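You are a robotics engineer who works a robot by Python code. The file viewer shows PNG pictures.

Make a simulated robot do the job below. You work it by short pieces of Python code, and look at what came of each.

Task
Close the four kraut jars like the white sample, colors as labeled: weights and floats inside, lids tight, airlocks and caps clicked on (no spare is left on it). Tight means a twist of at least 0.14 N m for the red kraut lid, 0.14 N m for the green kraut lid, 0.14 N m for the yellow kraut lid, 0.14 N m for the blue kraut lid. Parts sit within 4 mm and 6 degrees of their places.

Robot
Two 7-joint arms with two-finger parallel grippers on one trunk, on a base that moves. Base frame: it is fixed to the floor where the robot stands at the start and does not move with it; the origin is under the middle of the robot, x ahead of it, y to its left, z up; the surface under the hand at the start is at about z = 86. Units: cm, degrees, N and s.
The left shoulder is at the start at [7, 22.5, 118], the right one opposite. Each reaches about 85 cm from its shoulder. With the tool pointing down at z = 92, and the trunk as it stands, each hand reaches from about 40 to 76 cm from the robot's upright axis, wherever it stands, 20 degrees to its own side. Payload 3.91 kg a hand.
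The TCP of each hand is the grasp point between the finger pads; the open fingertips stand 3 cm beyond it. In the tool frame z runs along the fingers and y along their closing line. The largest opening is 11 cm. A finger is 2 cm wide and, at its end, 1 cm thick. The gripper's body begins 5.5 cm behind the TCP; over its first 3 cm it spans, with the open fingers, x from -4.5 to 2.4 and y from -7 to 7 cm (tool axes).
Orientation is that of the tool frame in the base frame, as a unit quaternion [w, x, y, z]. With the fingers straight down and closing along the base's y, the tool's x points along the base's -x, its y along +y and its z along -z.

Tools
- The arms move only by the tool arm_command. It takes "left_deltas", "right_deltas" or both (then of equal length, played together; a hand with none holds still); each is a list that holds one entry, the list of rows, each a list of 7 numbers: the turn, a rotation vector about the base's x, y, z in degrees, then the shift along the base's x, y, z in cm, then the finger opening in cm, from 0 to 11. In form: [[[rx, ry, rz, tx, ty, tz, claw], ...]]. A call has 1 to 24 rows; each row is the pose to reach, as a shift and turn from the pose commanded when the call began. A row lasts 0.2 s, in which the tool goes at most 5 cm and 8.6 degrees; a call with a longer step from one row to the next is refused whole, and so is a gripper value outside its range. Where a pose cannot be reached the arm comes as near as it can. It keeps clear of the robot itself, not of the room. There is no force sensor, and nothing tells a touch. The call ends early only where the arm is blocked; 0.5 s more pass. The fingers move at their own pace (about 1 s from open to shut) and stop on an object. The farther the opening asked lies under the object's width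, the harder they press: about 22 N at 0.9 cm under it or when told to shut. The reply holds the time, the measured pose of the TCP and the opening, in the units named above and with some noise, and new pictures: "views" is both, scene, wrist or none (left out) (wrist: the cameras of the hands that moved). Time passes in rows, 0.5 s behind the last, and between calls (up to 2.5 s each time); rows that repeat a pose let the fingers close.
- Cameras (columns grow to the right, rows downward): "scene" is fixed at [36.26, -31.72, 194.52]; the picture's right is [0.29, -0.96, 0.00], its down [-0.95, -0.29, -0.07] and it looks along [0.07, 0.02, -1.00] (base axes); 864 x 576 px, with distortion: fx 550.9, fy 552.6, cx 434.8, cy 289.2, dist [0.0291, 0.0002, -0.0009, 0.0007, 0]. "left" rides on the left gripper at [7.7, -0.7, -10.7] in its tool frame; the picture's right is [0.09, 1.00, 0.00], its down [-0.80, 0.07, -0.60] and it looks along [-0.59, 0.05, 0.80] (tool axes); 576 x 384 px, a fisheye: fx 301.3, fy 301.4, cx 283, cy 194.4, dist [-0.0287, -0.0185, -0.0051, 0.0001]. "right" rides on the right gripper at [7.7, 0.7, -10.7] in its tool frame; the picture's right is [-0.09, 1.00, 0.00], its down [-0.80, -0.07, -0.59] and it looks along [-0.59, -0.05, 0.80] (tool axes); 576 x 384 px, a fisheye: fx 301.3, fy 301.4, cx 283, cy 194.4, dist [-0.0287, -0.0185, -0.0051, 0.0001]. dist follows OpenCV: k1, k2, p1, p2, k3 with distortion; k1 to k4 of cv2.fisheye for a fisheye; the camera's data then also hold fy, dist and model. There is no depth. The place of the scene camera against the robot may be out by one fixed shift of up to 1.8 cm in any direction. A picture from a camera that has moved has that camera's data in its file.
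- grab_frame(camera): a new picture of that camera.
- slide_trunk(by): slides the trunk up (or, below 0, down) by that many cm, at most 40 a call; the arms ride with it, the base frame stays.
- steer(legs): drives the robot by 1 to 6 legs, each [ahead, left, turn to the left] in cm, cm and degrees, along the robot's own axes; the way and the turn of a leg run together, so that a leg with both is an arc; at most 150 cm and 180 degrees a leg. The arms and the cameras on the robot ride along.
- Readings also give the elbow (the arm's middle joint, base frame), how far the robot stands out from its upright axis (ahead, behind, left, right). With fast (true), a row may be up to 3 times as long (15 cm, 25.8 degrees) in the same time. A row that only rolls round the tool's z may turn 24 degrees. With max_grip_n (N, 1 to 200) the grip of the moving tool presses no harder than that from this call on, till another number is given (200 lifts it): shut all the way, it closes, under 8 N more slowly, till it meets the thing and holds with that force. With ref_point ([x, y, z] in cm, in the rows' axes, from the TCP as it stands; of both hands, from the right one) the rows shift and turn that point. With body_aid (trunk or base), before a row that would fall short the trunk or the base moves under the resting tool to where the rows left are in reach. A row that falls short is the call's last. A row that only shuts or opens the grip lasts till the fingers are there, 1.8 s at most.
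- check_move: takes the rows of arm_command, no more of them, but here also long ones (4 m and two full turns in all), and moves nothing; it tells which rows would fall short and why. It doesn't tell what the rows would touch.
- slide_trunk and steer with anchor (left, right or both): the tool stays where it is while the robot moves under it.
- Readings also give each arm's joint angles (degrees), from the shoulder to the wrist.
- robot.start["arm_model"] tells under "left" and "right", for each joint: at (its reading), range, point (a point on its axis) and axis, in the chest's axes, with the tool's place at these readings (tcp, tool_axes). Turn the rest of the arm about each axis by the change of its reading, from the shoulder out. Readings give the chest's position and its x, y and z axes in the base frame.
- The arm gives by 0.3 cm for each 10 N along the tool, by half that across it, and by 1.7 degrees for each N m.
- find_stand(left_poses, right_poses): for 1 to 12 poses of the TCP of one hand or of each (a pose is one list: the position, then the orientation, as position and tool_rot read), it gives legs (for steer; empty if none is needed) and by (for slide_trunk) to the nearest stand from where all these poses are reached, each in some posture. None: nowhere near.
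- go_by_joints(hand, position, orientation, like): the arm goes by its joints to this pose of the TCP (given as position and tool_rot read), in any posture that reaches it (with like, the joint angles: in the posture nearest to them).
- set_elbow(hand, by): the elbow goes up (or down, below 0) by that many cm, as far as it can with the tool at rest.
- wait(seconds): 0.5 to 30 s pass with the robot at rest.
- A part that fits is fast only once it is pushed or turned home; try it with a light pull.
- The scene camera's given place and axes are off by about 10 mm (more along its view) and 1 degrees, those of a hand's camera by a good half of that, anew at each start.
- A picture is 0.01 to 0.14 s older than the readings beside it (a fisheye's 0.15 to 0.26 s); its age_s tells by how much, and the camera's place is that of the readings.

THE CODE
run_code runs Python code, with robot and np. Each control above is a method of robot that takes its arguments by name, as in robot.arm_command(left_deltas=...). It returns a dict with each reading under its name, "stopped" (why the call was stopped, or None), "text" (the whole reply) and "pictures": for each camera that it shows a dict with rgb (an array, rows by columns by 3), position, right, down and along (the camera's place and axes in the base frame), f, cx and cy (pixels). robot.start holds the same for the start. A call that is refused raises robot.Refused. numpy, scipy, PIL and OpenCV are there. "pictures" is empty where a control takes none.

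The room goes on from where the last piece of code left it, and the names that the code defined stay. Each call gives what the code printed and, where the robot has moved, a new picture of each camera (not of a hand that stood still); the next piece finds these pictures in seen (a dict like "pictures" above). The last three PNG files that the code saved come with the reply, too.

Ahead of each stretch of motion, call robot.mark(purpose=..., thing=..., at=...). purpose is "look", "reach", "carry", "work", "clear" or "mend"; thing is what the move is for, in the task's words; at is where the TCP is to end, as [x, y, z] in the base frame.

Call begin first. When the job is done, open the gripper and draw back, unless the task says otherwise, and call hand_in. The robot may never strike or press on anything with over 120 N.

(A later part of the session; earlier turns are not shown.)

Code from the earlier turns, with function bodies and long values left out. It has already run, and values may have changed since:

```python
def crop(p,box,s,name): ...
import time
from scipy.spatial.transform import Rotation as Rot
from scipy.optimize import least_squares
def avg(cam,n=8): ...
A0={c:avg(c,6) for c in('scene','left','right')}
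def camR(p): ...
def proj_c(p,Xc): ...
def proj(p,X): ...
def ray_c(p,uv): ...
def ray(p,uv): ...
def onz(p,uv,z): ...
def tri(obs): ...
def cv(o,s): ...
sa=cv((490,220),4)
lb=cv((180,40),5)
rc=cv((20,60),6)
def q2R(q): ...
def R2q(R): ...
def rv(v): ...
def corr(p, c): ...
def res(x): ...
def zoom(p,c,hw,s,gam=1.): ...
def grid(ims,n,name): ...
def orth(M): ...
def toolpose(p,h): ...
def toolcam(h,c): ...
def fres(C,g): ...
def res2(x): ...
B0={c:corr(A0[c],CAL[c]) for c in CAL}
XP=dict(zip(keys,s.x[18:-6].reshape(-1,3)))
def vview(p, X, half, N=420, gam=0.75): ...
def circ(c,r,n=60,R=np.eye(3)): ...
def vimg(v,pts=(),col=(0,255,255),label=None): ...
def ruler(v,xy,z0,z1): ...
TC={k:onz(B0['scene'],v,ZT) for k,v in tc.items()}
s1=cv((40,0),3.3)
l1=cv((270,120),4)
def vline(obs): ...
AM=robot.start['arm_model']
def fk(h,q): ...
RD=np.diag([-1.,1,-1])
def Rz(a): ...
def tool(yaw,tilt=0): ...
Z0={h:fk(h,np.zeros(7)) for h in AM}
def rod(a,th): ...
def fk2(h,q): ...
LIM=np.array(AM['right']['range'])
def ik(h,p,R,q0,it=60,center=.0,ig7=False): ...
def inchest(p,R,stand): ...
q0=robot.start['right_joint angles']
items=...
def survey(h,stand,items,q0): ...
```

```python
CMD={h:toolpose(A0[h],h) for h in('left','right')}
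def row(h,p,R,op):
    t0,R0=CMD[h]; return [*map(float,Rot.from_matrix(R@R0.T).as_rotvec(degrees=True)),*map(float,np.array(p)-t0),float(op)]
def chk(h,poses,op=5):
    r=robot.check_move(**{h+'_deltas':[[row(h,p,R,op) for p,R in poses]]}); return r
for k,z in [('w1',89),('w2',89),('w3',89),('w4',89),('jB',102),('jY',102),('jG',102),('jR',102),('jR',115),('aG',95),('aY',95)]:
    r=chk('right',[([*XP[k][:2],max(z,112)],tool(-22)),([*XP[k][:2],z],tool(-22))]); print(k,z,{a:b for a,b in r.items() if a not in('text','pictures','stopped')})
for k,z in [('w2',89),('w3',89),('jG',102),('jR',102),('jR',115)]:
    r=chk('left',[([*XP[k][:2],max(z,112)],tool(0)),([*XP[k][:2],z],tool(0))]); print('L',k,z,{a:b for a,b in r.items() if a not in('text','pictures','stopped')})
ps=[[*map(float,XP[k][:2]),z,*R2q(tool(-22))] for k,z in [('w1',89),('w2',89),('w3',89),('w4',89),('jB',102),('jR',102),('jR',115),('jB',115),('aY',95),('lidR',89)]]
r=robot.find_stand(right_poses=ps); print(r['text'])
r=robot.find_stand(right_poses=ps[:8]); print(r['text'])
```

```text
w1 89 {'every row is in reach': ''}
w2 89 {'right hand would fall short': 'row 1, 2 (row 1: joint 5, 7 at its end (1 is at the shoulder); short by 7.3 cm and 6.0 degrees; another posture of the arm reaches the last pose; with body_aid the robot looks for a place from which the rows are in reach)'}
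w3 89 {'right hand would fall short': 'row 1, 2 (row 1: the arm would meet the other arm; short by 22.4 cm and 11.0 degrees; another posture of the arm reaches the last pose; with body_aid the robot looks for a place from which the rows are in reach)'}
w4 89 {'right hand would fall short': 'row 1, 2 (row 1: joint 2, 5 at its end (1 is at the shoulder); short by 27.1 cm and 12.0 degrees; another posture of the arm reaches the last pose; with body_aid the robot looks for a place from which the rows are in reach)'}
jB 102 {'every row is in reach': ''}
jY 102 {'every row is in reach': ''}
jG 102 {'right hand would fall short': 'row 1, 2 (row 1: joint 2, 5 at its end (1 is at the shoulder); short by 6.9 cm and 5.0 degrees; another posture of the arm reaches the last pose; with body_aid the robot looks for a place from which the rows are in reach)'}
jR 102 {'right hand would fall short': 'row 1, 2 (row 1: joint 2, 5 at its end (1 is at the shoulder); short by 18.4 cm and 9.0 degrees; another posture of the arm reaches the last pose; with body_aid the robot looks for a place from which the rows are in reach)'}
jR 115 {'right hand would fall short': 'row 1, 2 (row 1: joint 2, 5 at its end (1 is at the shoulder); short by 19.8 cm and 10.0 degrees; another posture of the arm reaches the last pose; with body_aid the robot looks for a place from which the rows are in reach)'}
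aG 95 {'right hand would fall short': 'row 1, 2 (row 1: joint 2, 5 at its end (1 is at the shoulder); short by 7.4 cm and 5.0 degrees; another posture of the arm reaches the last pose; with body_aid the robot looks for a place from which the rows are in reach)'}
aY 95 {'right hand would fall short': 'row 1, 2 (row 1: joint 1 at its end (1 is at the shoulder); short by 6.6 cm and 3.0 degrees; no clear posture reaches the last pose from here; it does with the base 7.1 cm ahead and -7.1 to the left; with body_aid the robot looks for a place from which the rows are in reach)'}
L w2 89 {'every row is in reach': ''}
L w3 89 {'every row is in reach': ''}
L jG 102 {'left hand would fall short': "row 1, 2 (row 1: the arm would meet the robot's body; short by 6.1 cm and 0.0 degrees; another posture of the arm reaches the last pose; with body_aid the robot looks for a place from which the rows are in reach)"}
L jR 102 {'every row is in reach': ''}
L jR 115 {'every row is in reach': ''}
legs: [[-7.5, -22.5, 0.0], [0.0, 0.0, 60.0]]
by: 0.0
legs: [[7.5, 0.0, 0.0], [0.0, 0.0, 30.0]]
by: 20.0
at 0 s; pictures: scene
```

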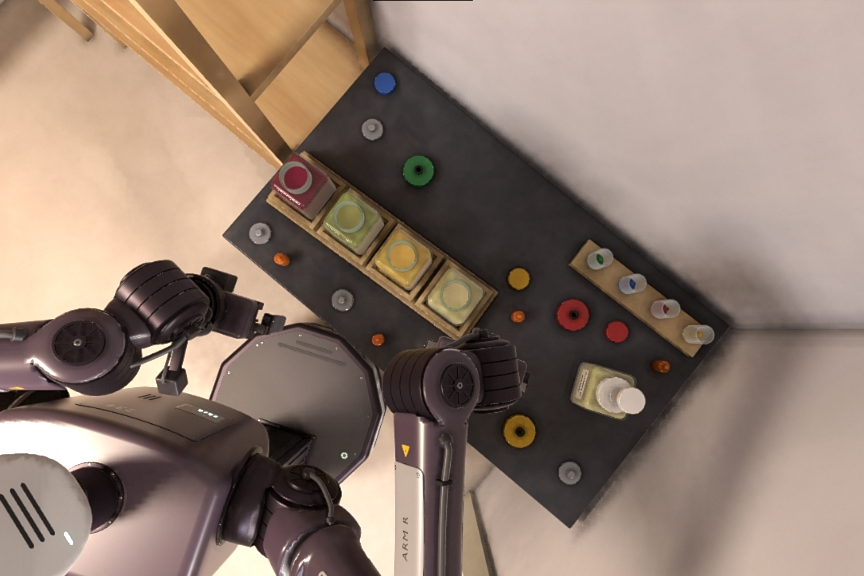

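```python
def Rx_(a):
    c,s=np.cos(a),np.sin(a);o=np.ones_like(a);z=0*a; return np.stack([np.stack([o,z,z],-1),np.stack([z,c,-s],-1),np.stack([z,s,c],-1)],-2)
def Ry_(a):
    c,s=np.cos(a),np.sin(a);o=np.ones_like(a);z=0*a; return np.stack([np.stack([c,z,s],-1),np.stack([z,o,z],-1),np.stack([-s,z,c],-1)],-2)
def Rz_(a):
    c,s=np.cos(a),np.sin(a);o=np.ones_like(a);z=0*a; return np.stack([np.stack([c,-s,z],-1),np.stack([s,c,z],-1),np.stack([z,z,o],-1)],-2)
SH=np.array([6.88,-22.42,-.15])
def family(p,R,step=3):
    # all postures of the right arm (chest frame). wrist point W6, tool axis a
    a=R[:,2]; W=p-19*a-SH; D2=W@W; out=[]
    j5=np.radians(np.arange(-84,85,step)); 
    j4g=np.radians(np.arange(2,144.1,.5))
    J5,J4=np.meshgrid(j5,j4g,indexing='ij')
    def Wup(J4,J5):
        f=np.array([-2,0,-28.5])+np.einsum('...ij,j->...i',Rx_(-J5),[0,0,-7.5])
        return np.array([2,0,-30.])+np.einsum('...ij,...j->...i',Ry_(-J4),f)
    d2=(Wup(J4,J5)**2).sum(-1)
    for i in range(len(j5)):
        k=np.argmax(d2[i]); 
        if not d2[i,-1]<=D2<=d2[i,k]: continue
        q4=np.interp(-D2,-d2[i,k:],j4g[k:]); w=Wup(np.array(q4),np.array(j5[i])); M=Ry_(np.array(-q4))@Rx_(np.array(-j5[i]))
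        wl=M.T@w; # tool axis in link frame: (sin j6,0,-cos j6)
        A,B=wl[0],-wl[2]; c=(W@a)/np.hypot(A,B)
        if abs(c)>1: continue
        for sg in(1,-1):
            q6=np.arctan2(A,B)+sg*np.arccos(c)
            q6=(q6+np.pi)%(2*np.pi)-np.pi
            if abs(q6)>np.radians(115): continue
            al=M@np.array([np.sin(q6),0,-np.cos(q6)])
            def fr(u,v):
                u=u/np.linalg.norm(u); n=np.cross(u,v); n/=np.linalg.norm(n); return np.c_[u,n,np.cross(u,n)]
            U=fr(W,a)@fr(w,al).T   # = Ry(-j1)Rx(-j2)Rz(-j3)
            s2=U[1,2]; q2=np.arcsin(np.clip(s2,-1,1)); q1=-np.arctan2(U[0,2],U[2,2]); q3=-np.arctan2(U[1,0],U[1,1])
            T=(U@M@Ry_(np.array(-q6))).T@R@RD; q7=-np.arctan2(T[1,0],T[0,0])
            for br,(a1,a2,a3) in enumerate([(q1,q2,q3),(q1+np.pi,np.pi-q2,q3+np.pi)]):
                q=np.degrees([a1,a2,a3,q4,j5[i],q6,q7]); q[0]=(q[0]+128)%360-128; q[2]=(q[2]+180)%360-180
                mg=np.minimum(q-LIM[:,0],LIM[:,1]-q)[:6].min()
                if mg>=0: out.append([*q,mg,br,*(SH+U@np.array([2,0,-30.]))])
    return np.array(out).reshape(-1,12)
def survey2(stand,items,br=0,yaw=-22):
    for k,z,tilt in items:
        p,R=inchest([*XP[k][:2],z],tool(yaw,tilt),stand); F=family(p,R); F=F[(F[:,8]==br)&(F[:,4]<=10)]
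        if not len(F): print(k,z,tilt,'none'); continue
        b=F[np.argmax(F[:,7])]
        print(f'{k:5s} z{z:.0f} t{tilt} n {len(F)} margin {b[7]:.0f}',np.round(b[:7]),np.round(Rz(stand[2])@b[9:]+[stand[0],stand[1],stand[3]]), 'chk %.2f'%np.linalg.norm(fk2('right',b[:7])[0]-p))
for stand in [(0,0,0,118.2),(5,-2,0,130)]:
    print(stand); survey2(stand,items)
```

```text
(0, 0, 0, 118.2)
w1    z89 t0 n 5 margin 11 [159.  43. 109. 100.   9.  33. 131.] [ 15. -44. 137.] chk 0.08
w2    z89 t0 n 16 margin 17 [ 113.   38. -122.  127.  -66.    5. -163.] [ 30. -40. 127.] chk 0.06
w3    z89 t0 n 24 margin 21 [ 111.   -2. -119.   91.  -60.   20. -155.] [ 35. -20. 128.] chk 0.05
w4    z89 t0 n 13 margin 14 [ 71.  -9.  -3.  18. -24. -89.  55.] [ 36. -18. 110.] chk 0.07
lidR  z89 t0 n 17 margin 9 [ 112.   67. -131.   64.  -75.   17.  108.] [ 20. -49. 122.] chk 0.09
lidG  z89 t0 n 44 margin 15 [ 100.   12. -129.   45.  -69.   33.  148.] [ 36. -27. 122.] chk 0.08
lidY  z89 t0 n 7 margin 16 [154.  30. 121. 120.   9.  22. 142.] [ 19. -39. 140.] chk 0.08
lidB  z89 t0 n 6 margin 5 [146.  19. 142. 120.   9.  22. 164.] [ 24. -33. 140.] chk 0.08
capG  z89 t0 n 10 margin 6 [152.  15. 138. 138.   9.  11. 160.] [ 22. -31. 143.] chk 0.07
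capB 89 0 none
capR  z89 t0 n 38 margin 10 [  50.   43.   45.   33.  -72. -105.   35.] [ 24. -44. 106.] chk 0.09
f2    z93 t0 n 17 margin 20 [ 58.  56.  30.  22. -33. -95.  -6.] [ 22. -48. 111.] chk 0.09
f3    z93 t0 n 8 margin 3 [ 118.   66. -116.  141.  -81.    6. -175.] [ 19. -49. 124.] chk 0.06
aY 95 0 none
aY    z95 t20 n 8 margin 14 [ 68.  52.  30.  16.   0. -76. -37.] [ 24. -47. 113.] chk 0.11
aG    z95 t0 n 25 margin 15 [  70.   38.   22.   21.  -60. -100.   40.] [ 29. -41. 112.] chk 0.09
jR    z102 t0 n 19 margin 20 [ 126.    2. -127.   78.  -63.   42. -174.] [ 32. -22. 135.] chk 0.05
jR    z115 t0 n 17 margin 13 [ 140.   -5. -134.   68.  -69.   64.  176.] [ 27. -18. 140.] chk 0.05
jB    z102 t0 n 2 margin 3 [ 149.   59. -144.  111.  -81.   24.  152.] [ 17. -48. 131.] chk 0.07
jB 115 0 none
(5, -2, 0, 130)
w1    z89 t0 n 36 margin 18 [152.  61. 112.  97.   9.  19. 126.] [ 19. -51. 141.] chk 0.08
w2    z89 t0 n 43 margin 21 [  92.   32. -125.  123.  -60.  -16. -162.] [ 38. -39. 129.] chk 0.06
w3    z89 t0 n 45 margin 18 [  89.   -5. -117.   86.  -63.    1. -157.] [ 42. -20. 128.] chk 0.06
w4    z89 t0 n 19 margin 16 [ 59.  -7. -14.  21. -42. -77.  76.] [ 38. -20. 116.] chk 0.06
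lidR  z89 t0 n 43 margin 23 [  92.   74. -124.   73.  -60.    9.  113.] [ 22. -53. 129.] chk 0.09
lidG  z89 t0 n 47 margin 23 [  89.   17. -124.   56.  -60.   17.  156.] [ 41. -32. 128.] chk 0.08
lidY  z89 t0 n 37 margin 22 [148.  52. 125. 117.   3.   4. 133.] [ 22. -49. 144.] chk 0.08
lidB  z89 t0 n 33 margin 12 [-53.  74.  31. 113. -72. -18. 121.] [  7. -54. 124.] chk 0.06
capG  z89 t0 n 12 margin 8 [161.  65. 139. 132. -27. -14. 140.] [ 17. -52. 140.] chk 0.07
capB 89 0 none
capR  z89 t0 n 42 margin 24 [  85.   69. -121.   50.  -60.   21.   99.] [ 24. -52. 128.] chk 0.10
f2    z93 t0 n 28 margin 28 [ 32.  50.  48.  31. -48. -87.   6.] [ 23. -48. 115.] chk 0.09
f3    z93 t0 n 29 margin 5 [  72.   65. -100.  139.  -78.  -24. -176.] [ 26. -51. 125.] chk 0.06
aY 95 0 none
aY    z95 t20 n 28 margin 36 [ 40.  40.  54.  38.   0. -77. -43.] [ 27. -45. 114.] chk 0.10
aG    z95 t0 n 42 margin 18 [  94.   51. -129.   43.  -66.   27.  109.] [ 32. -47. 130.] chk 0.10
jR    z102 t0 n 20 margin 24 [ 112.    4. -123.   87.  -60.   23. -165.] [ 40. -25. 140.] chk 0.05
jR    z115 t0 n 22 margin 23 [ 131.    4. -124.   89.  -60.   42. -164.] [ 35. -25. 149.] chk 0.05
jB    z102 t0 n 5 margin 9 [ 130.   71. -138.  122.  -75.    5.  158.] [ 21. -52. 136.] chk 0.07
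jB 115 0 none
at 0 s; pictures: none, as the robot has not moved
```

```python
TA=-22.4; UV=Rz(TA)[:2,:2]
def uv_(p): return UV.T@np.array(p)[:2]
def xy_(u,v): return UV@np.array([u,v])
c=vline([(B0['scene'],sa(1040,437)),(B0['scene'],np.array([860,328.5])),(B0['right'],rc(100,1190)),(B0['right'],rc(230,990))]); print('corner',c,uv_(c))
print({k:uv_(v) for k,v in TC.items()})
print('post',uv_([59.86,8.26]),uv_([62.84,6.99]))
print('wall foot',[uv_(onz(B0['scene'],q,0)) for q in [(470,488),(493,468),(472,495),(494,570)]])
for k in XP: print(k,np.round(uv_(XP[k]),1),end='; ')
crop(A0['scene'],(400,400,700,576),4,'a.png')
```

```text
corner [ 53.47 -88.69] [ 83.23 -61.63]
{'fl': array([33.23, 27.05]), 'bl': array([82.69, 27.02]), 'br': array([ 82.74, -60.63]), 'fr': array([ 33.3 , -60.56])}
post [52.2  30.45] [55.43 30.41]
wall foot [array([ 11.92, -61.49]), array([ 22.15, -63.35]), array([ 10.56, -63.5 ]), array([ -3.68, -84.81])]
capY [ 63.8 -23.1]; capR [ 67.9 -44.1]; capG [ 39.2 -27.8]; lidY [ 41.2 -41.4]; lidB [ 48.4 -30. ]; lidR [ 65.  -35.5]; lidG [67.5  5.5]; f1 [ 57.8 -27.4]; f2 [ 68.  -54.3]; f3 [37.3 -9.7]; f4 [37.1 14.5]; w1 [ 41.3 -54. ]; w2 [38.5  0.7]; w3 [38.2 21.4]; w4 [68.2 18.1]; scap [ 56.9 -47.6]; aY [ 76.  -54.6]; aR [ 75.8 -47.1]; jB [ 52.6 -15.8]; jG [51.1  7.2]; jR [50.3 18.6]; tc1 [33.2 27. ]; rk1 [ 72.1 -28.7]; rk2 [ 78.3 -28.7]; capB [76.9 22.1]; jY [51.8 -4.3]; aG [ 75.5 -32. ]; aB [ 75.6 -39.6];
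at 0 s; pictures: a.png
```

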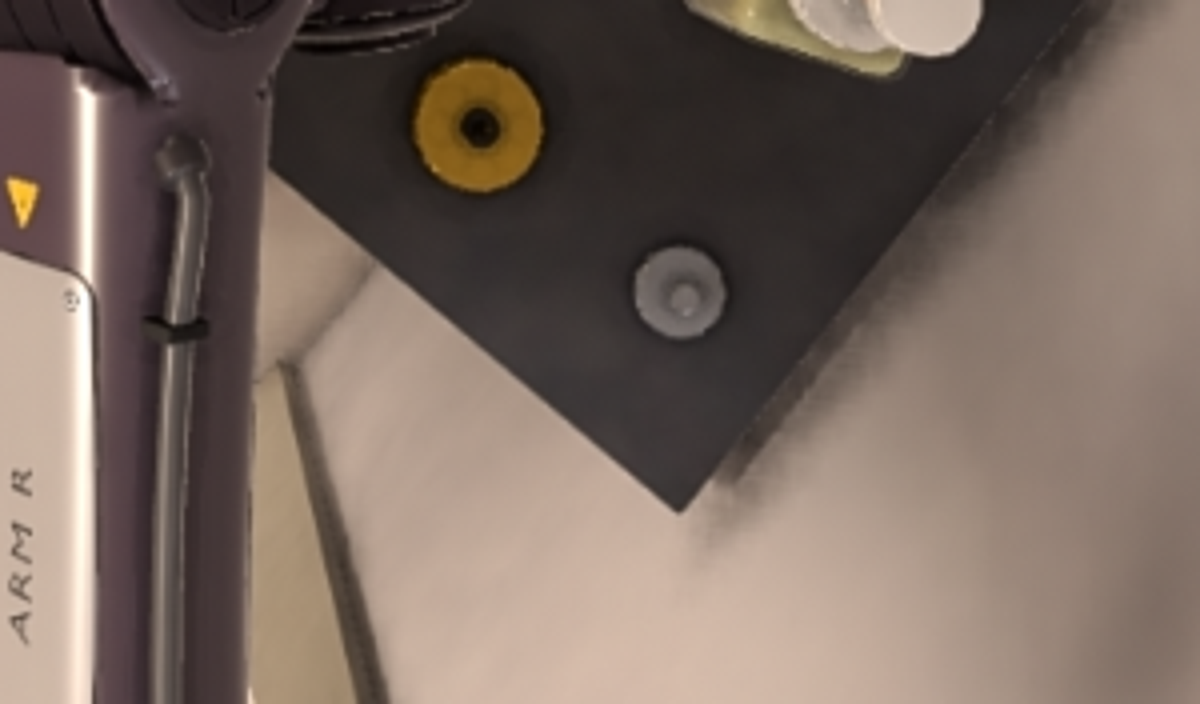

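```python
def show(stand,k,z,yaw=0,tilt=0,step=12):
    p,R=inchest([*XP[k][:2],z],tool(yaw+TA,tilt),stand); F=family(p,R,step)
    print(k,z,'stand',stand)
    for b in F[np.lexsort((F[:,11],F[:,8]))]:
        e=Rz(stand[2])@b[9:]+[stand[0],stand[1],stand[3]]; q=b[:7].copy(); q[6]=(q[6]+180)%360-180
        print('  ',int(b[8]),np.round(q),'mg %.0f'%b[7],'elbow uvz',np.round([*uv_(e),e[2]]))
stand=(*xy_(4,0),TA,136)
show(stand,'jY',102); show(stand,'jY',113); show(stand,'w1',89); show(stand,'lidG',89)
```

```text
jY 102 stand (np.float64(3.6981841344492525), np.float64(-1.524281505401096), -22.4, 136)
   0 [  17.   -7.  -23.   96.    0. -114.   24.] mg 1 elbow uvz [ 21. -18. 108.]
   0 [  15.  -11.  -18.   96.  -12. -115.   31.] mg 0 elbow uvz [ 21. -16. 108.]
   0 [  18.   -4.  -28.   96.   12. -115.   17.] mg 0 elbow uvz [ 22. -19. 108.]
   0 [ 82.  18. -93.  85. -84.  -7. 156.] mg 0 elbow uvz [ 40. -30. 132.]
   0 [  94.   16. -109.   88.  -72.    4.  162.] mg 12 elbow uvz [ 40. -29. 137.]
   0 [ 104.   12. -123.   90.  -60.   13.  168.] mg 24 elbow uvz [ 40. -27. 142.]
   0 [ 111.    7. -134.   93.  -48.   19.  175.] mg 13 elbow uvz [ 39. -24. 145.]
   0 [ 117.    1. -143.   94.  -36.   24. -178.] mg 4 elbow uvz [ 38. -22. 148.]
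jY 113 stand (np.float64(3.6981841344492525), np.float64(-1.524281505401096), -22.4, 136)
   0 [ 103.   19. -100.   91.  -84.   12.  162.] mg 0 elbow uvz [ 39. -30. 142.]
   0 [ 113.   16. -113.   94.  -72.   21.  167.] mg 12 elbow uvz [ 38. -29. 147.]
   0 [ 121.   12. -124.   97.  -60.   28.  172.] mg 23 elbow uvz [ 37. -27. 150.]
   0 [ 128.    8. -133.   98.  -48.   33.  178.] mg 14 elbow uvz [ 35. -25. 153.]
   0 [ 134.    3. -141.  100.  -36.   36. -175.] mg 6 elbow uvz [ 34. -23. 156.]
w1 89 stand (np.float64(3.6981841344492525), np.float64(-1.524281505401096), -22.4, 136)
   0 [  8.   8.  46.  84.   0. -95. -46.] mg 20 elbow uvz [ 16. -28. 107.]
   0 [  8.   8.  48.  84. -12. -95. -37.] mg 20 elbow uvz [ 16. -28. 107.]
   0 [  8.   9.  43.  84.  12. -95. -55.] mg 20 elbow uvz [ 16. -28. 107.]
   0 [  9.   8.  51.  83. -24. -95. -28.] mg 20 elbow uvz [ 17. -28. 107.]
   0 [  8.   9.  40.  83.  24. -95. -65.] mg 20 elbow uvz [ 16. -29. 107.]
   0 [ 10.   9.  53.  81. -36. -95. -18.] mg 20 elbow uvz [ 17. -29. 107.]
   0 [  8.  11.  37.  81.  36. -95. -74.] mg 20 elbow uvz [ 17. -29. 107.]
   0 [ 12.  10.  56.  79. -48. -96.  -8.] mg 19 elbow uvz [ 18. -29. 107.]
   0 [ 10.  12.  35.  79.  48. -96. -84.] mg 19 elbow uvz [ 17. -30. 107.]
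   0 [ 13.  12.  57.  76. -60. -96.   2.] mg 19 elbow uvz [ 19. -30. 108.]
   0 [ 11.  13.  32.  76.  60. -96. -94.] mg 19 elbow uvz [ 18. -30. 108.]
   0 [ 15.  14.  58.  73. -72. -96.  13.] mg 12 elbow uvz [ 19. -31. 108.]
   0 [  14.   15.   30.   73.   72.  -96. -105.] mg 12 elbow uvz [ 19. -31. 108.]
   0 [ 16.  17.  58.  68. -84. -95.  25.] mg 0 elbow uvz [ 20. -33. 109.]
   0 [  17.   16.   29.   68.   84.  -95. -117.] mg 0 elbow uvz [ 21. -32. 109.]
   0 [  2.  51.  10.  68. -84. -40.  63.] mg 0 elbow uvz [ 14. -46. 117.]
   0 [  51.    3.   80.   68.   84.  -40. -155.] mg 0 elbow uvz [ 34. -26. 117.]
   0 [  7.  68. -20.  73. -72. -18.  75.] mg 12 elbow uvz [ 14. -50. 124.]
   0 [  68.    5.  104.   73.   72.  -18. -167.] mg 12 elbow uvz [ 38. -27. 124.]
   0 [ 39.  77. -68.  76. -60.  -3.  86.] mg 24 elbow uvz [ 17. -51. 130.]
   0 [  80.   10.  120.   76.   60.   -3. -178.] mg 24 elbow uvz [ 40. -29. 130.]
   0 [  87.   76. -130.   79.  -48.    7.   96.] mg 17 elbow uvz [ 20. -51. 134.]
   0 [ 89.  16. 133.  79.  48.   7. 172.] mg 14 elbow uvz [ 39. -32. 134.]
   0 [ 96.  23. 142.  81.  36.  13. 162.] mg 5 elbow uvz [ 38. -35. 137.]
lidG 89 stand (np.float64(3.6981841344492525), np.float64(-1.524281505401096), -22.4, 136)
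at 0 s; pictures: none, as the robot has not moved
```

```python
def stand_from_sh(u,v,hdT,z):
    hd=hdT+TA; s=xy_(u,v)-(Rz(hd)@SH)[:2]; return (s[0],s[1],hd,z)
def survey3(stand,items,br=1,verbose=True):
    ms=[]
    for k,z,tilt,yaw in items:
        p,R=inchest([*XP[k][:2],z],tool(yaw+TA,tilt),stand); F=family(p,R,6); F=F[(F[:,8]==br)]
        if not len(F):
            ms.append(-5)
            if verbose: print(k,z,tilt,'none')
            continue
        sc=np.minimum(F[:,7],F[:,1]-90); b=F[np.argmax(sc)]; ms.append(sc.max()); e=Rz(stand[2])@b[9:]+[stand[0],stand[1],stand[3]]; q=b[:7].copy(); q[6]=(q[6]+180)%360-180
        if verbose: print(f'{k:5s} z{z:.0f} t{tilt} n {len(F)} margin {sc.max():.0f}',np.round(q),np.round([*uv_(e),e[2]]),'j5 range',F[:,4].min().round(),F[:,4].max().round())
    return np.array(ms)
it1=[(k,89,0,0) for k in('w1','w2','w3','w4','lidR','lidG','lidY','lidB')]+[('jR',102,0,0),('jR',112,0,0),('jB',102,0,0),('jB',112,0,0)]
for hdT in(60,70,80,90):
  for z in(118,124,130):
    for u,v in[(17,-12),(20,-8)]:
        print(hdT,z,u,v,np.round(survey3(stand_from_sh(u,v,hdT,z),it1,verbose=False)))
```

```text
60 118 17 -12 [12.  7.  7. -5. 28. 17. 22.  5. 12.  3. 11.  1.]
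60 118 20 -8 [ 7. -5. 11.  8. 27. 28. 26. 11. 14.  6.  6. -5.]
60 124 17 -12 [11. 12.  3. -5. 25.  7. 28. 16. 14.  8. 16.  6.]
60 124 20 -8 [ 7.  5.  6.  1. 26. 18. 25. 19. 18. 12. 10.  2.]
60 130 17 -12 [ 9. 18. -5. -5. 17. -5. 26. 27. 11. 12. 22. 12.]
60 130 20 -8 [11. 11. -5. -5. 21.  4. 18. 28. 20. 16. 15.  6.]
70 118 17 -12 [ 4.  7. 13.  3. 28. 26. 24. 12. 14.  6.  6. -5.]
70 118 20 -8 [ 6. -5. 18. 14. 28. 28. 13. 18. 17.  7.  0. -5.]
70 124 17 -12 [ 6. 12.  8. -5. 28. 14. 23. 20. 18. 12. 11.  2.]
70 124 20 -8 [12.  5. 11.  4. 28. 28. 13. 25. 21. 12.  3. -5.]
70 130 17 -12 [11. 18.  1. -5. 21. -5. 16. 28. 20. 17. 16.  6.]
70 130 20 -8 [19. 12.  3. -5. 21. 12.  7. 28. 24. 18.  7.  0.]
80 118 17 -12 [ 6.  7. 22.  7. 25. 28. 12. 19. 18.  7.  0. -5.]
80 118 20 -8 [11. -5. 24. 23. 20. 28.  0. 24. 18.  7. -5. -5.]
80 124 17 -12 [12. 12. 16. -5. 24. 26. 12. 26. 22. 12.  3. -5.]
80 124 20 -8 [18.  5. 19. 11. 18. 28. -5. 28. 23. 13. -5. -5.]
80 130 17 -12 [20. 18.  5. -5. 20.  6.  4. 27. 25. 18.  7.  0.]
80 130 20 -8 [24. 13.  9. -5. 16. 24.  6. 22. 27. 18.  4. -5.]
90 118 17 -12 [12.  7. 26. 15. 15. 28. -5. 25. 18.  8.  1. -5.]
90 118 20 -8 [12. -5. 25. 28. 11. 28.  6. 18. 18.  7.  4. -5.]
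90 124 17 -12 [18. 12. 24.  0. 15. 28. -5. 26. 24. 14.  4. -5.]
90 124 20 -8 [18.  5. 27. 22. 10. 28. 11. 19. 23. 12.  8.  0.]
90 130 17 -12 [24. 19. 11. -5. 13. 19.  7. 19. 28. 19.  8.  2.]
90 130 20 -8 [18. 13. 15.  1. 12. 25. 16. 12. 28. 18. 12.  6.]
at 0 s; pictures: none, as the robot has not moved
```

```python
def survey4(stand,items,verbose=True):
    ms=[]
    for k,z,tilt,yaw in items:
        p,R=inchest([*XP[k][:2],z],tool(yaw+TA,tilt),stand); F=family(p,R,6); F=F[(F[:,8]==0)&(F[:,4]<=0)&(F[:,5]>-60)]
        if not len(F):
            ms.append(-5)
            if verbose: print(k,z,tilt,'none')
            continue
        sc=np.minimum(F[:,7],90-F[:,1]); b=F[np.argmax(sc)]; ms.append(sc.max()); e=Rz(stand[2])@b[9:]+[stand[0],stand[1],stand[3]]; q=b[:7].copy(); q[6]=(q[6]+180)%360-180
        if verbose: print(f'{k:5s} z{z:.0f} t{tilt} n {len(F)} margin {sc.max():.0f}',np.round(q),np.round([*uv_(e),e[2]]),'j5 range',F[:,4].min().round(),F[:,4].max().round())
    return np.array(ms)
print([i[0] for i in it1])
for hdT in(-10,5,22.4):
  for z in(124,132):
    for u,v in[(14,-12),(20,-12),(18,-20)]:
        print(hdT,z,u,v,np.round(survey4(stand_from_sh(u,v,hdT,z),it1,verbose=False)))
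def vchk(stand,poses,op=5,h='right'):
    # check_move as if the robot stood at `stand` with the arm as it is now
    out=[]
    for p,R in poses:
        pc,Rc=inchest(p,R,stand); out.append((Rz(NOW[2])@pc+[NOW[0],NOW[1],NOW[3]],Rz(NOW[2])@Rc))
    r=chk(h,out,op); return r['text'][:260]
NOW=(0,0,0,118.3)
def pose(k,z,yaw=0,tilt=0): return (np.array([*XP[k][:2],z]),tool(yaw+TA,tilt))
stand=stand_from_sh(17,-12,85,126); print(stand,uv_(stand))
for yaw in(0,40):
  for k,z in [('w1',89),('w2',89),('w3',89),('w4',89),('lidY',89),('lidG',89),('jB',102),('jR',102)]:
    print(yaw,k,vchk(stand,[pose(k,110,yaw),pose(k,z,yaw)]))
```

```text
['w1', 'w2', 'w3', 'w4', 'lidR', 'lidG', 'lidY', 'lidB', 'jR', 'jR', 'jB', 'jB']
-10 124 14 -12 [11. 17.  5. -5. 18. 12.  7. 18. 11. 12. 17. 12.]
-10 124 20 -12 [ 4.  8.  2. -5. 18. 20.  4. 12. 12. 15. 14. 12.]
-10 124 18 -20 [ 4. 19. -5. -5. 18.  5.  3. 18. -5. -5. 20. 18.]
-10 132 14 -12 [17. 24.  6. -5. 23.  8. 12. 24.  9. 11. 18. 15.]
-10 132 20 -12 [12. 18.  4. -5. 24. 18. 12. 19. 11. 13. 18. 13.]
-10 132 18 -20 [12. 21. -5. -5. 24. -5. 12. 24. -5. -5. 21. 19.]
5 124 14 -12 [ 8. 17. 17. -5. 18. 18.  5. 10. 22. 21. 10.  6.]
5 124 20 -12 [19.  8. 13. 11. 18. 21. 15.  4. 24. 24.  6.  2.]
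5 124 18 -20 [14. 19.  4. -5. 18. 18.  4. 12. 10. 10. 13. 12.]
5 132 14 -12 [12. 24. 16. -5. 24. 18. 12. 15. 21. 22. 13.  8.]
5 132 20 -12 [12. 18. 13.  4. 24. 24. 10. 12. 22. 24. 12.  6.]
5 132 18 -20 [12. 24.  4. -5. 24. 14. 12. 17. 10. 10. 18. 12.]
22.4 124 14 -12 [ 9. 17. 24. -5. 16. 18. 14.  4. 18. 18.  0. -5.]
22.4 124 20 -12 [-5.  8. 24. 18. 10. 18.  5. 11. 23. 21. -5. -5.]
22.4 124 18 -20 [ 5. 19. 18. -5. 13. 18. 14.  0. 22. 19.  6.  0.]
22.4 132 14 -12 [18. 24. 24. -5. 24. 21. 16. 12. 21. 18.  6. -5.]
22.4 132 20 -12 [ 6. 18. 24. 18. 17. 24. 16. 12. 23. 22.  0. -5.]
22.4 132 18 -20 [16. 24. 17. -5. 22. 21. 14. 12. 23. 21. 12.  6.]
(np.float64(-11.926557398864986), np.float64(-13.363239476186903), 62.6, 126) [ -5.93 -16.9 ]
0 w1 right hand would fall short: row 1, 2 (row 1: joint 2, 5 at its end (1 is at the shoulder); short by 57.1 cm and 72.0 degrees; another posture of the arm reaches the last pose; with body_aid the robot looks for a place from which the rows are in reach)
0 w2 right hand would fall short: row 1, 2 (row 1: joint 5, 7 at its end (1 is at the shoulder); short by 5.7 cm and 26.0 degrees; another posture of the arm reaches the last pose; with body_aid the robot looks for a place from which the rows are in reach)
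0 w3 right hand would fall short: row 1, 2 (row 1: joint 5, 7 at its end (1 is at the shoulder); short by 6.6 cm and 33.0 degrees; another posture of the arm reaches the last pose; with body_aid the robot looks for a place from which the rows are in reach)
0 w4 right hand would fall short: row 2 (row 2: joint 1, 7 at its end (1 is at the shoulder); short by 4.8 cm and 0.0 degrees; another posture of the arm reaches the last pose; with body_aid the robot looks for a place from which the rows are in reach)
0 lidY right hand would fall short: row 1, 2 (row 1: joint 2, 5 at its end (1 is at the shoulder); short by 44.0 cm and 67.0 degrees; another posture of the arm reaches the last pose; with body_aid the robot looks for a place from which the rows are in reach)
0 lidG every row is in reach
0 jB right hand would fall short: row 1, 2 (row 1: joint 2, 5 at its end (1 is at the shoulder); short by 12.5 cm and 30.0 degrees; another posture of the arm reaches the last pose; with body_aid the robot looks for a place from which the rows are in reach)
0 jR right hand would fall short: row 1, 2 (row 1: joint 5, 7 at its end (1 is at the shoulder); short by 2.7 cm and 12.0 degrees; another posture of the arm reaches the last pose; with body_aid the robot looks for a place from which the rows are in reach)
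40 w1 right hand would fall short: row 1, 2 (row 1: joint 2, 5 at its end (1 is at the shoulder); short by 57.1 cm and 37.0 degrees; another posture of the arm reaches the last pose; with body_aid the robot looks for a place from which the rows are in reach)
40 w2 every row is in reach
40 w3 every row is in reach
40 w4 right hand would fall short: row 2 (row 2: joint 1 at its end (1 is at the shoulder); short by 2.5 cm and 0.0 degrees; another posture of the arm reaches the last pose; with body_aid the robot looks for a place from which the rows are in reach)
40 lidY right hand would fall short: row 1, 2 (row 1: joint 2, 5 at its end (1 is at the shoulder); short by 44.0 cm and 36.0 degrees; another posture of the arm reaches the last pose; with body_aid the robot looks for a place from which the rows are in reach)
40 lidG every row is in reach
40 jB right hand would fall short: row 1, 2 (row 1: joint 2, 5 at its end (1 is at the shoulder); short by 12.3 cm and 15.0 degrees; another posture of the arm reaches the last pose; with body_aid the robot looks for a place from which the rows are in reach)
40 jR every row is in reach
at 0 s; pictures: scene
```

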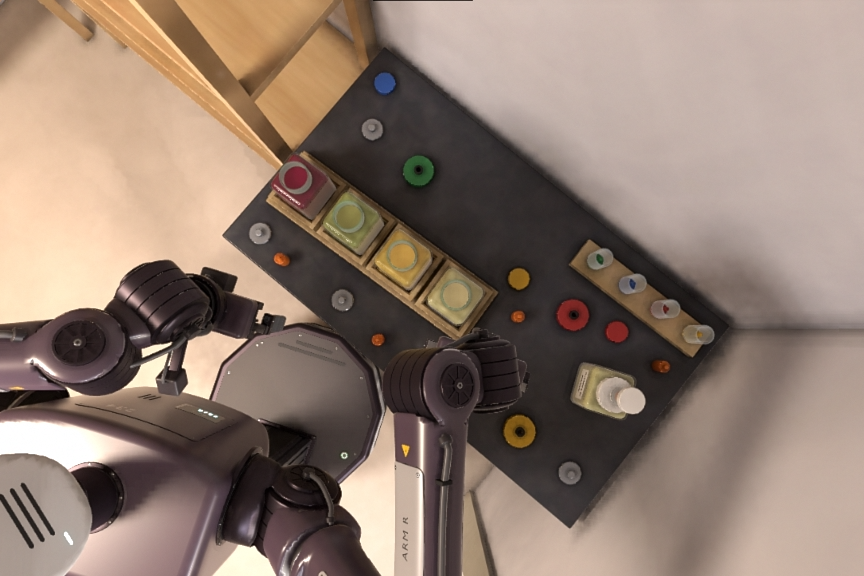

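```python
def armpts(h,q,tcp,R):
    t,Rc,pts,axs=fk2(h,q); M=R@Rc.T; return (pts-t)@M.T+tcp,axs@M.T
def ring(c,a,r,n=50):
    a=a/np.linalg.norm(a); b=np.cross(a,[.3,.5,.8]); b/=np.linalg.norm(b); return circ(c,r,n,np.c_[b,np.cross(a,b),a])
def boxpts(lo,hi,n=12):
    out=[]
    for ax in range(3):
        o=[i for i in range(3) if i!=ax]
        for a in(lo,hi):
            for b in(lo,hi):
                Q=np.zeros((n,3)); Q[:,ax]=np.linspace(lo[ax],hi[ax],n); Q[:,o[0]]=a[o[0]]; Q[:,o[1]]=b[o[1]]; out.append(Q)
    return np.vstack(out)
h='left'; t,R=CMD[h]; pts,axs=armpts(h,robot.start[h+'_joint angles'],t,R); print(pts)
Q=[ring(pts[5]+s*axs[5],axs[5],3.7) for s in(-3.7,3.7)]+[ring(pts[4]+s*axs[4],axs[4],4.3) for s in(-3.7,3.7)]
Rc=camR(B0[h]); Q.append(boxpts([-1.3,-1.3,-2.4],[1.3,1.3,0])@Rc.T+B0[h]['position'])
Q.append(boxpts([-4.5,-7,-8.5],[2.4,7,-5.5])@R.T+t)
v=vview(B0['scene'],t+[-3,0,14],15,1100,.6); vimg(v,Q).save('a.png')
v=vview(B0['scene'],B0[h]['position'],5,800,.6); vimg(v,Q).save('b.png')
```

```text
[[  7.26  15.48 118.21]
 [  7.26  22.48 118.22]
 [  9.23  23.35 126.96]
 [ 14.62  23.53 147.35]
 [ 24.18  -2.72 141.34]
 [ 30.34  -5.98 138.6 ]
 [ 30.33  -5.98 133.1 ]]
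at 0 s; pictures: a.png, b.png
```

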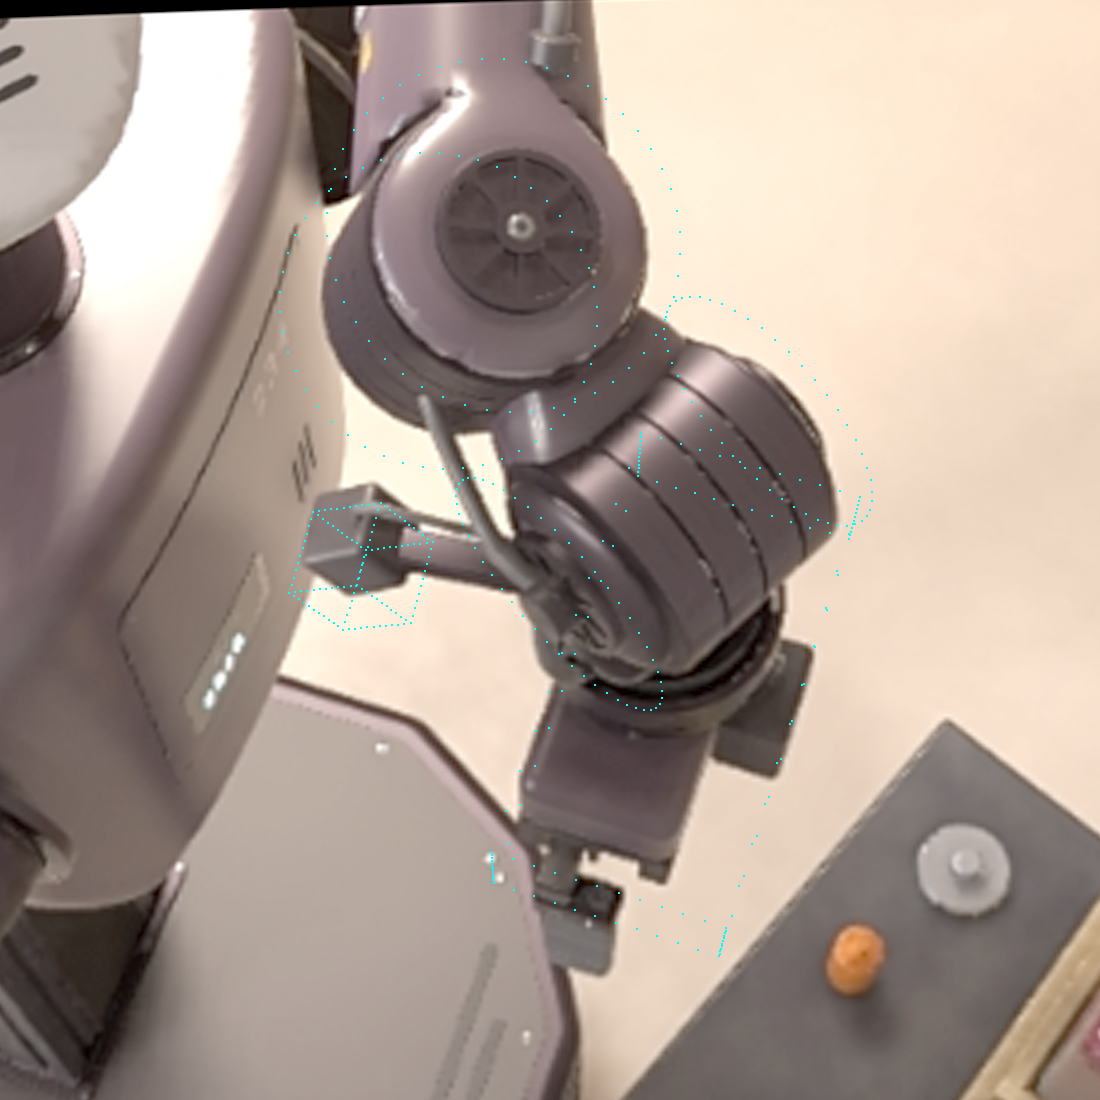

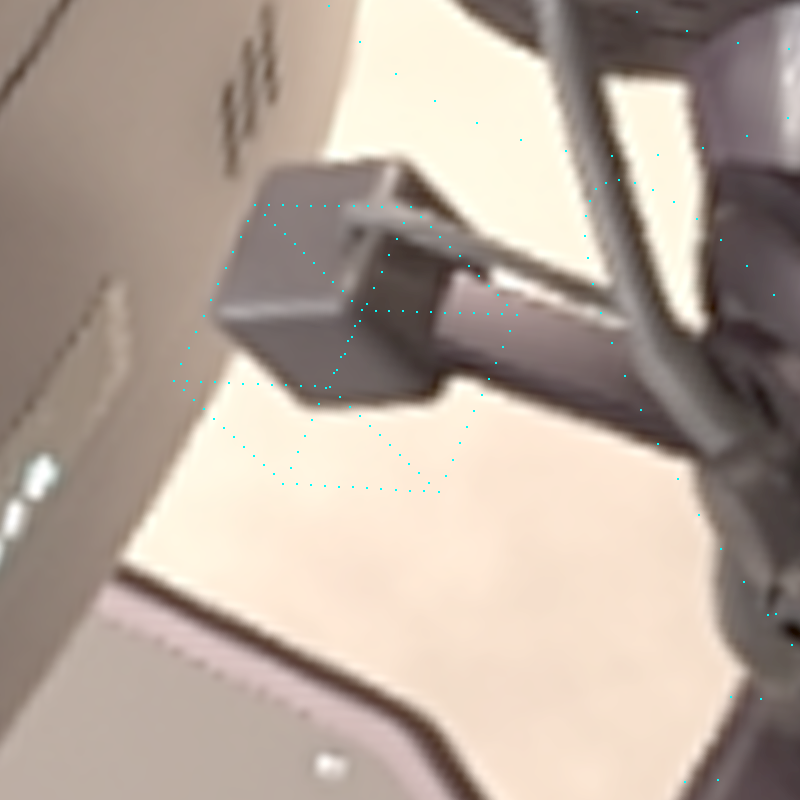

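```python
import itertools
itA=[(k,89,0,0) for k in('w1','w2','w3','w4','lidR','lidG','lidY','lidB')]+[('jR',102,0,0),('jR',109,0,0),('jY',102,0,0),('jB',102,0,0),('jB',109,0,0)]
print([i[0] for i in itA]); out=[]
t=time.time()
for hdT,z,u,v in itertools.product((5,14,22.4),(126,130,134),(16,19,22),(-17,-12,-7)):
    m=survey4(stand_from_sh(u,v,hdT,z),itA,False); out.append((np.minimum(m,15).sum()+3*m.min(),hdT,z,u,v,np.round(m)))
out.sort(key=lambda a:-a[0])
for o in out[:10]: print(o[1:])
print(time.time()-t)
survey4((0,0,0,130),itA)
```

```text
['w1', 'w2', 'w3', 'w4', 'lidR', 'lidG', 'lidY', 'lidB', 'jR', 'jR', 'jY', 'jB', 'jB']
(5, 134, 19, -7, array([12., 20., 20., 13., 24., 24., 14., 12., 24., 25., 18., 12.,  6.]))
(5, 134, 22, -12, array([13., 19., 12., 10., 24., 24., 12., 12., 21., 23., 18., 12.,  6.]))
(14, 130, 22, -17, array([15., 18., 12.,  7., 20., 24., 17., 12., 22., 23., 18., 11.,  6.]))
(5, 130, 22, -12, array([15., 13., 12., 12., 24., 24., 12., 11., 22., 24., 17., 10.,  6.]))
(5, 130, 16, -7, array([10., 18., 22.,  8., 22., 23., 12., 10., 24., 24., 16., 10.,  6.]))
(14, 134, 22, -12, array([19., 19., 18., 16., 22., 24., 18., 17., 24., 24., 18.,  8.,  0.]))
(5, 134, 22, -7, array([15., 17., 18., 19., 24., 24., 12., 13., 24., 27., 18., 11.,  0.]))
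(5, 126, 19, -12, array([15., 12., 14.,  7., 18., 21., 11.,  6., 23., 24., 18.,  8.,  6.]))
(14, 130, 19, -12, array([22., 17., 20., 12., 24., 24., 17., 12., 24., 24., 15.,  6.,  0.]))
(5, 130, 19, -12, array([12., 17., 14.,  4., 24., 24.,  6.,  9., 22., 24., 18., 12.,  6.]))
33.548919439315796
w1    z89 t0 n 5 margin 18 [152.  63. 121.  90.   0.  24. 126.] [ 32. -41. 140.] j5 range -84.0 0.0
w2    z89 t0 n 8 margin 24 [  92.   36. -123.  115.  -60.  -11. -172.] [ 45. -23. 130.] j5 range -84.0 -42.0
w3    z89 t0 n 10 margin 20 [  91.   -3. -121.   80.  -60.    6. -163.] [ 41.  -3. 129.] j5 range -84.0 -30.0
w4 89 0 none
lidR  z89 t0 n 7 margin 24 [  87.   63. -122.   55.  -60.   18.  110.] [ 39. -36. 128.] j5 range -84.0 -48.0
lidG  z89 t0 n 4 margin 18 [  80.    3. -125.   20.  -66.   29.  139.] [ 42.  -7. 124.] j5 range -66.0 -48.0
lidY  z89 t0 n 6 margin 15 [155.  58. 132. 110. -12.   9. 132.] [ 32. -40. 143.] j5 range -84.0 0.0
lidB  z89 t0 n 4 margin 10 [-22.  80.   2. 103. -72. -13. 121.] [ 26. -45. 124.] j5 range -84.0 -66.0
jR    z102 t0 n 9 margin 21 [ 111.    3. -126.   76.  -60.   28. -173.] [ 41.  -7. 139.] j5 range -84.0 -36.0
jR    z109 t0 n 9 margin 19 [ 121.    3. -128.   79.  -60.   37. -172.] [ 39.  -8. 144.] j5 range -84.0 -36.0
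jY    z102 t0 n 6 margin 17 [ 118.   45. -130.  107.  -66.   13.  170.] [ 41. -29. 139.] j5 range -84.0 -54.0
jB    z102 t0 n 3 margin 10 [ 126.   65. -137.  110.  -72.    9.  153.] [ 36. -38. 137.] j5 range -84.0 -72.0
jB    z109 t0 n 2 margin 6 [ 140.   63. -141.  112.  -78.   17.  153.] [ 35. -38. 140.] j5 range -84.0 -78.0
at 0 s; pictures: none, as the robot has not moved
```

```python
def best_margin(p,R,step=6):
    F=family(p,R,step); F=F[(F[:,4]<=0)&(F[:,5]>-60)]
    m=[]
    for br in(0,1):
        G=F[F[:,8]==br]; m.append(G[:,7].max() if len(G) else -1)
    return m
azs=list(range(-60,61,15))
for dz in(-44,-30,-20,-14):
    print('TCP z - chest z',dz,'   az',azs)
    for d in(25,30,35,40,45,50,55,60):
        print('  d',d,' '.join('%3.0f/%-3.0f'%tuple(best_margin(SH+[d*np.cos(np.radians(a)),d*np.sin(np.radians(a)),dz],RD)) for a in azs))
```

```text
TCP z - chest z -44    az [-60, -45, -30, -15, 0, 15, 30, 45, 60]
  d 25  13/23   12/23   24/9    24/1    24/-1   24/-1   24/-1   22/-1   20/-1 
  d 30   9/31   18/31   24/8    24/1    24/-1   24/-1   24/-1   24/-1   18/-1 
  d 35  12/40   24/24   24/6    24/-1   24/-1   24/-1   24/-1   24/-1   14/-1 
  d 40  12/44   24/12   24/2    24/-1   24/-1   24/-1   24/-1   19/-1   10/-1 
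  d 45  21/36   24/4    24/-1   24/-1   24/-1   24/-1   24/-1   15/-1    5/-1 
  d 50  30/5    24/-1   24/-1   24/-1   24/-1   24/-1   19/-1    8/-1   -1/-1 
  d 55  30/-1   24/-1   24/-1   24/-1   24/-1   22/-1   11/-1   -1/-1   -1/-1 
  d 60   5/-1   -1/-1   -1/-1   -1/-1   -1/-1   -1/-1   -1/-1   -1/-1   -1/-1 
TCP z - chest z -30    az [-60, -45, -30, -15, 0, 15, 30, 45, 60]
  d 25   5/8     5/8    -1/8     6/8     8/7     8/6     8/-1    8/-1    8/-1 
  d 30   9/17    6/17    0/17   10/17   16/12   17/3    17/-1   17/-1   17/-1 
  d 35  12/26    5/27    5/27   12/19   18/8    20/-1   24/-1   25/-1   15/-1 
  d 40  15/30    3/30    6/26   12/16   18/3    20/-1   24/-1   21/-1   10/-1 
  d 45  16/30    0/30   12/21   14/10   18/-1   20/-1   24/-1   17/-1    4/-1 
  d 50  12/32    6/27   12/13   16/3    18/-1   19/-1   22/-1   10/-1   -1/-1 
  d 55   6/32   12/15   12/5    15/-1   18/-1   18/-1   14/-1    1/-1   -1/-1 
  d 60   7/11    9/1     9/-1   10/-1   10/-1   10/-1   -1/-1   -1/-1   -1/-1 
TCP z - chest z -20    az [-60, -45, -30, -15, 0, 15, 30, 45, 60]
  d 25  -1/3    -1/3    -1/3     0/3     3/3     3/3     3/2     3/-1    3/-1 
  d 30  -1/12    0/13   -1/13    0/13   12/13   13/9    13/-1   13/-1   13/-1 
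  d 35   1/17    5/19   -1/20    6/18   12/12   18/4    23/-1   23/-1   19/-1 
  d 40   5/18    9/21   -1/19    6/16   12/9    18/-1   24/-1   24/-1   13/-1 
  d 45   9/21    6/22    0/18    7/12   13/4    18/-1   24/-1   18/-1    6/-1 
  d 50  14/24    4/21    4/16    9/8    12/-1   18/-1   22/-1   11/-1   -1/-1 
  d 55  15/24    0/18    6/10    8/0    12/-1   16/-1   13/-1    1/-1   -1/-1 
  d 60   8/23   -1/11   -1/-1   -1/-1    2/-1    6/-1    0/-1   -1/-1   -1/-1 
TCP z - chest z -14    az [-60, -45, -30, -15, 0, 15, 30, 45, 60]
  d 25  -1/4    -1/4    -1/4    -1/4     4/4     4/4     4/4     4/-1    4/-1 
  d 30  -1/7    -1/12   -1/14    0/14   11/13   14/8    14/-1   14/-1   14/-1 
  d 35  -1/11   -1/14   -1/16    0/14   12/11   18/4    24/-1   24/-1   23/-1 
  d 40   0/12    4/16   -1/15    4/12   12/6    18/-1   24/-1   25/-1   16/-1 
  d 45   4/16    9/17   -1/13    6/9    12/2    18/-1   24/-1   18/-1    8/-1 
  d 50   9/18    6/16    0/12    6/5    12/-1   17/-1   21/-1   11/-1   -1/-1 
  d 55  16/18    3/14    0/6     5/-1    7/-1   12/-1   12/-1   -1/-1   -1/-1 
  d 60  12/19   -1/8    -1/-1   -1/-1   -1/-1   -1/-1   -1/-1   -1/-1   -1/-1
at 0 s; pictures: none, as the robot has not moved
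```

```python
crop(A0['left'],(260,0,380,130),9,'a.png')
for q in [(645,48),(622,80),(680,62)]:
    print(q,uv_(onz(B0['left'],lb(*q),0)))
for q in [(645,160),(610,208)]:
    print(q,[uv_(onz(B0['left'],lb(*q),z)) for z in(10,20,30)])
sc=cv((0,240),2.4)
for z in(15,20,25):
    Q=np.array([onz(B0['scene'],sc(*q),z)[:2] for q in [(503,383),(528,298),(603,227),(722,198),(832,222),(903,300),(922,402),(888,505),(820,580)]])
    s_=least_squares(lambda x:np.hypot(*(Q-x[:2]).T)-x[2],[0,0,25]); print(z,s_.x)
```

```text
(645, 48) [36.07 20.41]
(622, 80) [39.57 20.13]
(680, 62) [35.68 23.62]
(645, 160) [array([43.33, 23.67]), array([41.68, 21.89]), array([40.03, 20.1 ])]
(610, 208) [array([48.3 , 23.24]), array([46.23, 21.49]), array([44.16, 19.74])]
15 [-0.66  1.31 27.68]
20 [ 0.36  0.38 26.91]
25 [ 1.39 -0.56 26.13]
at 0 s; pictures: a.png
```

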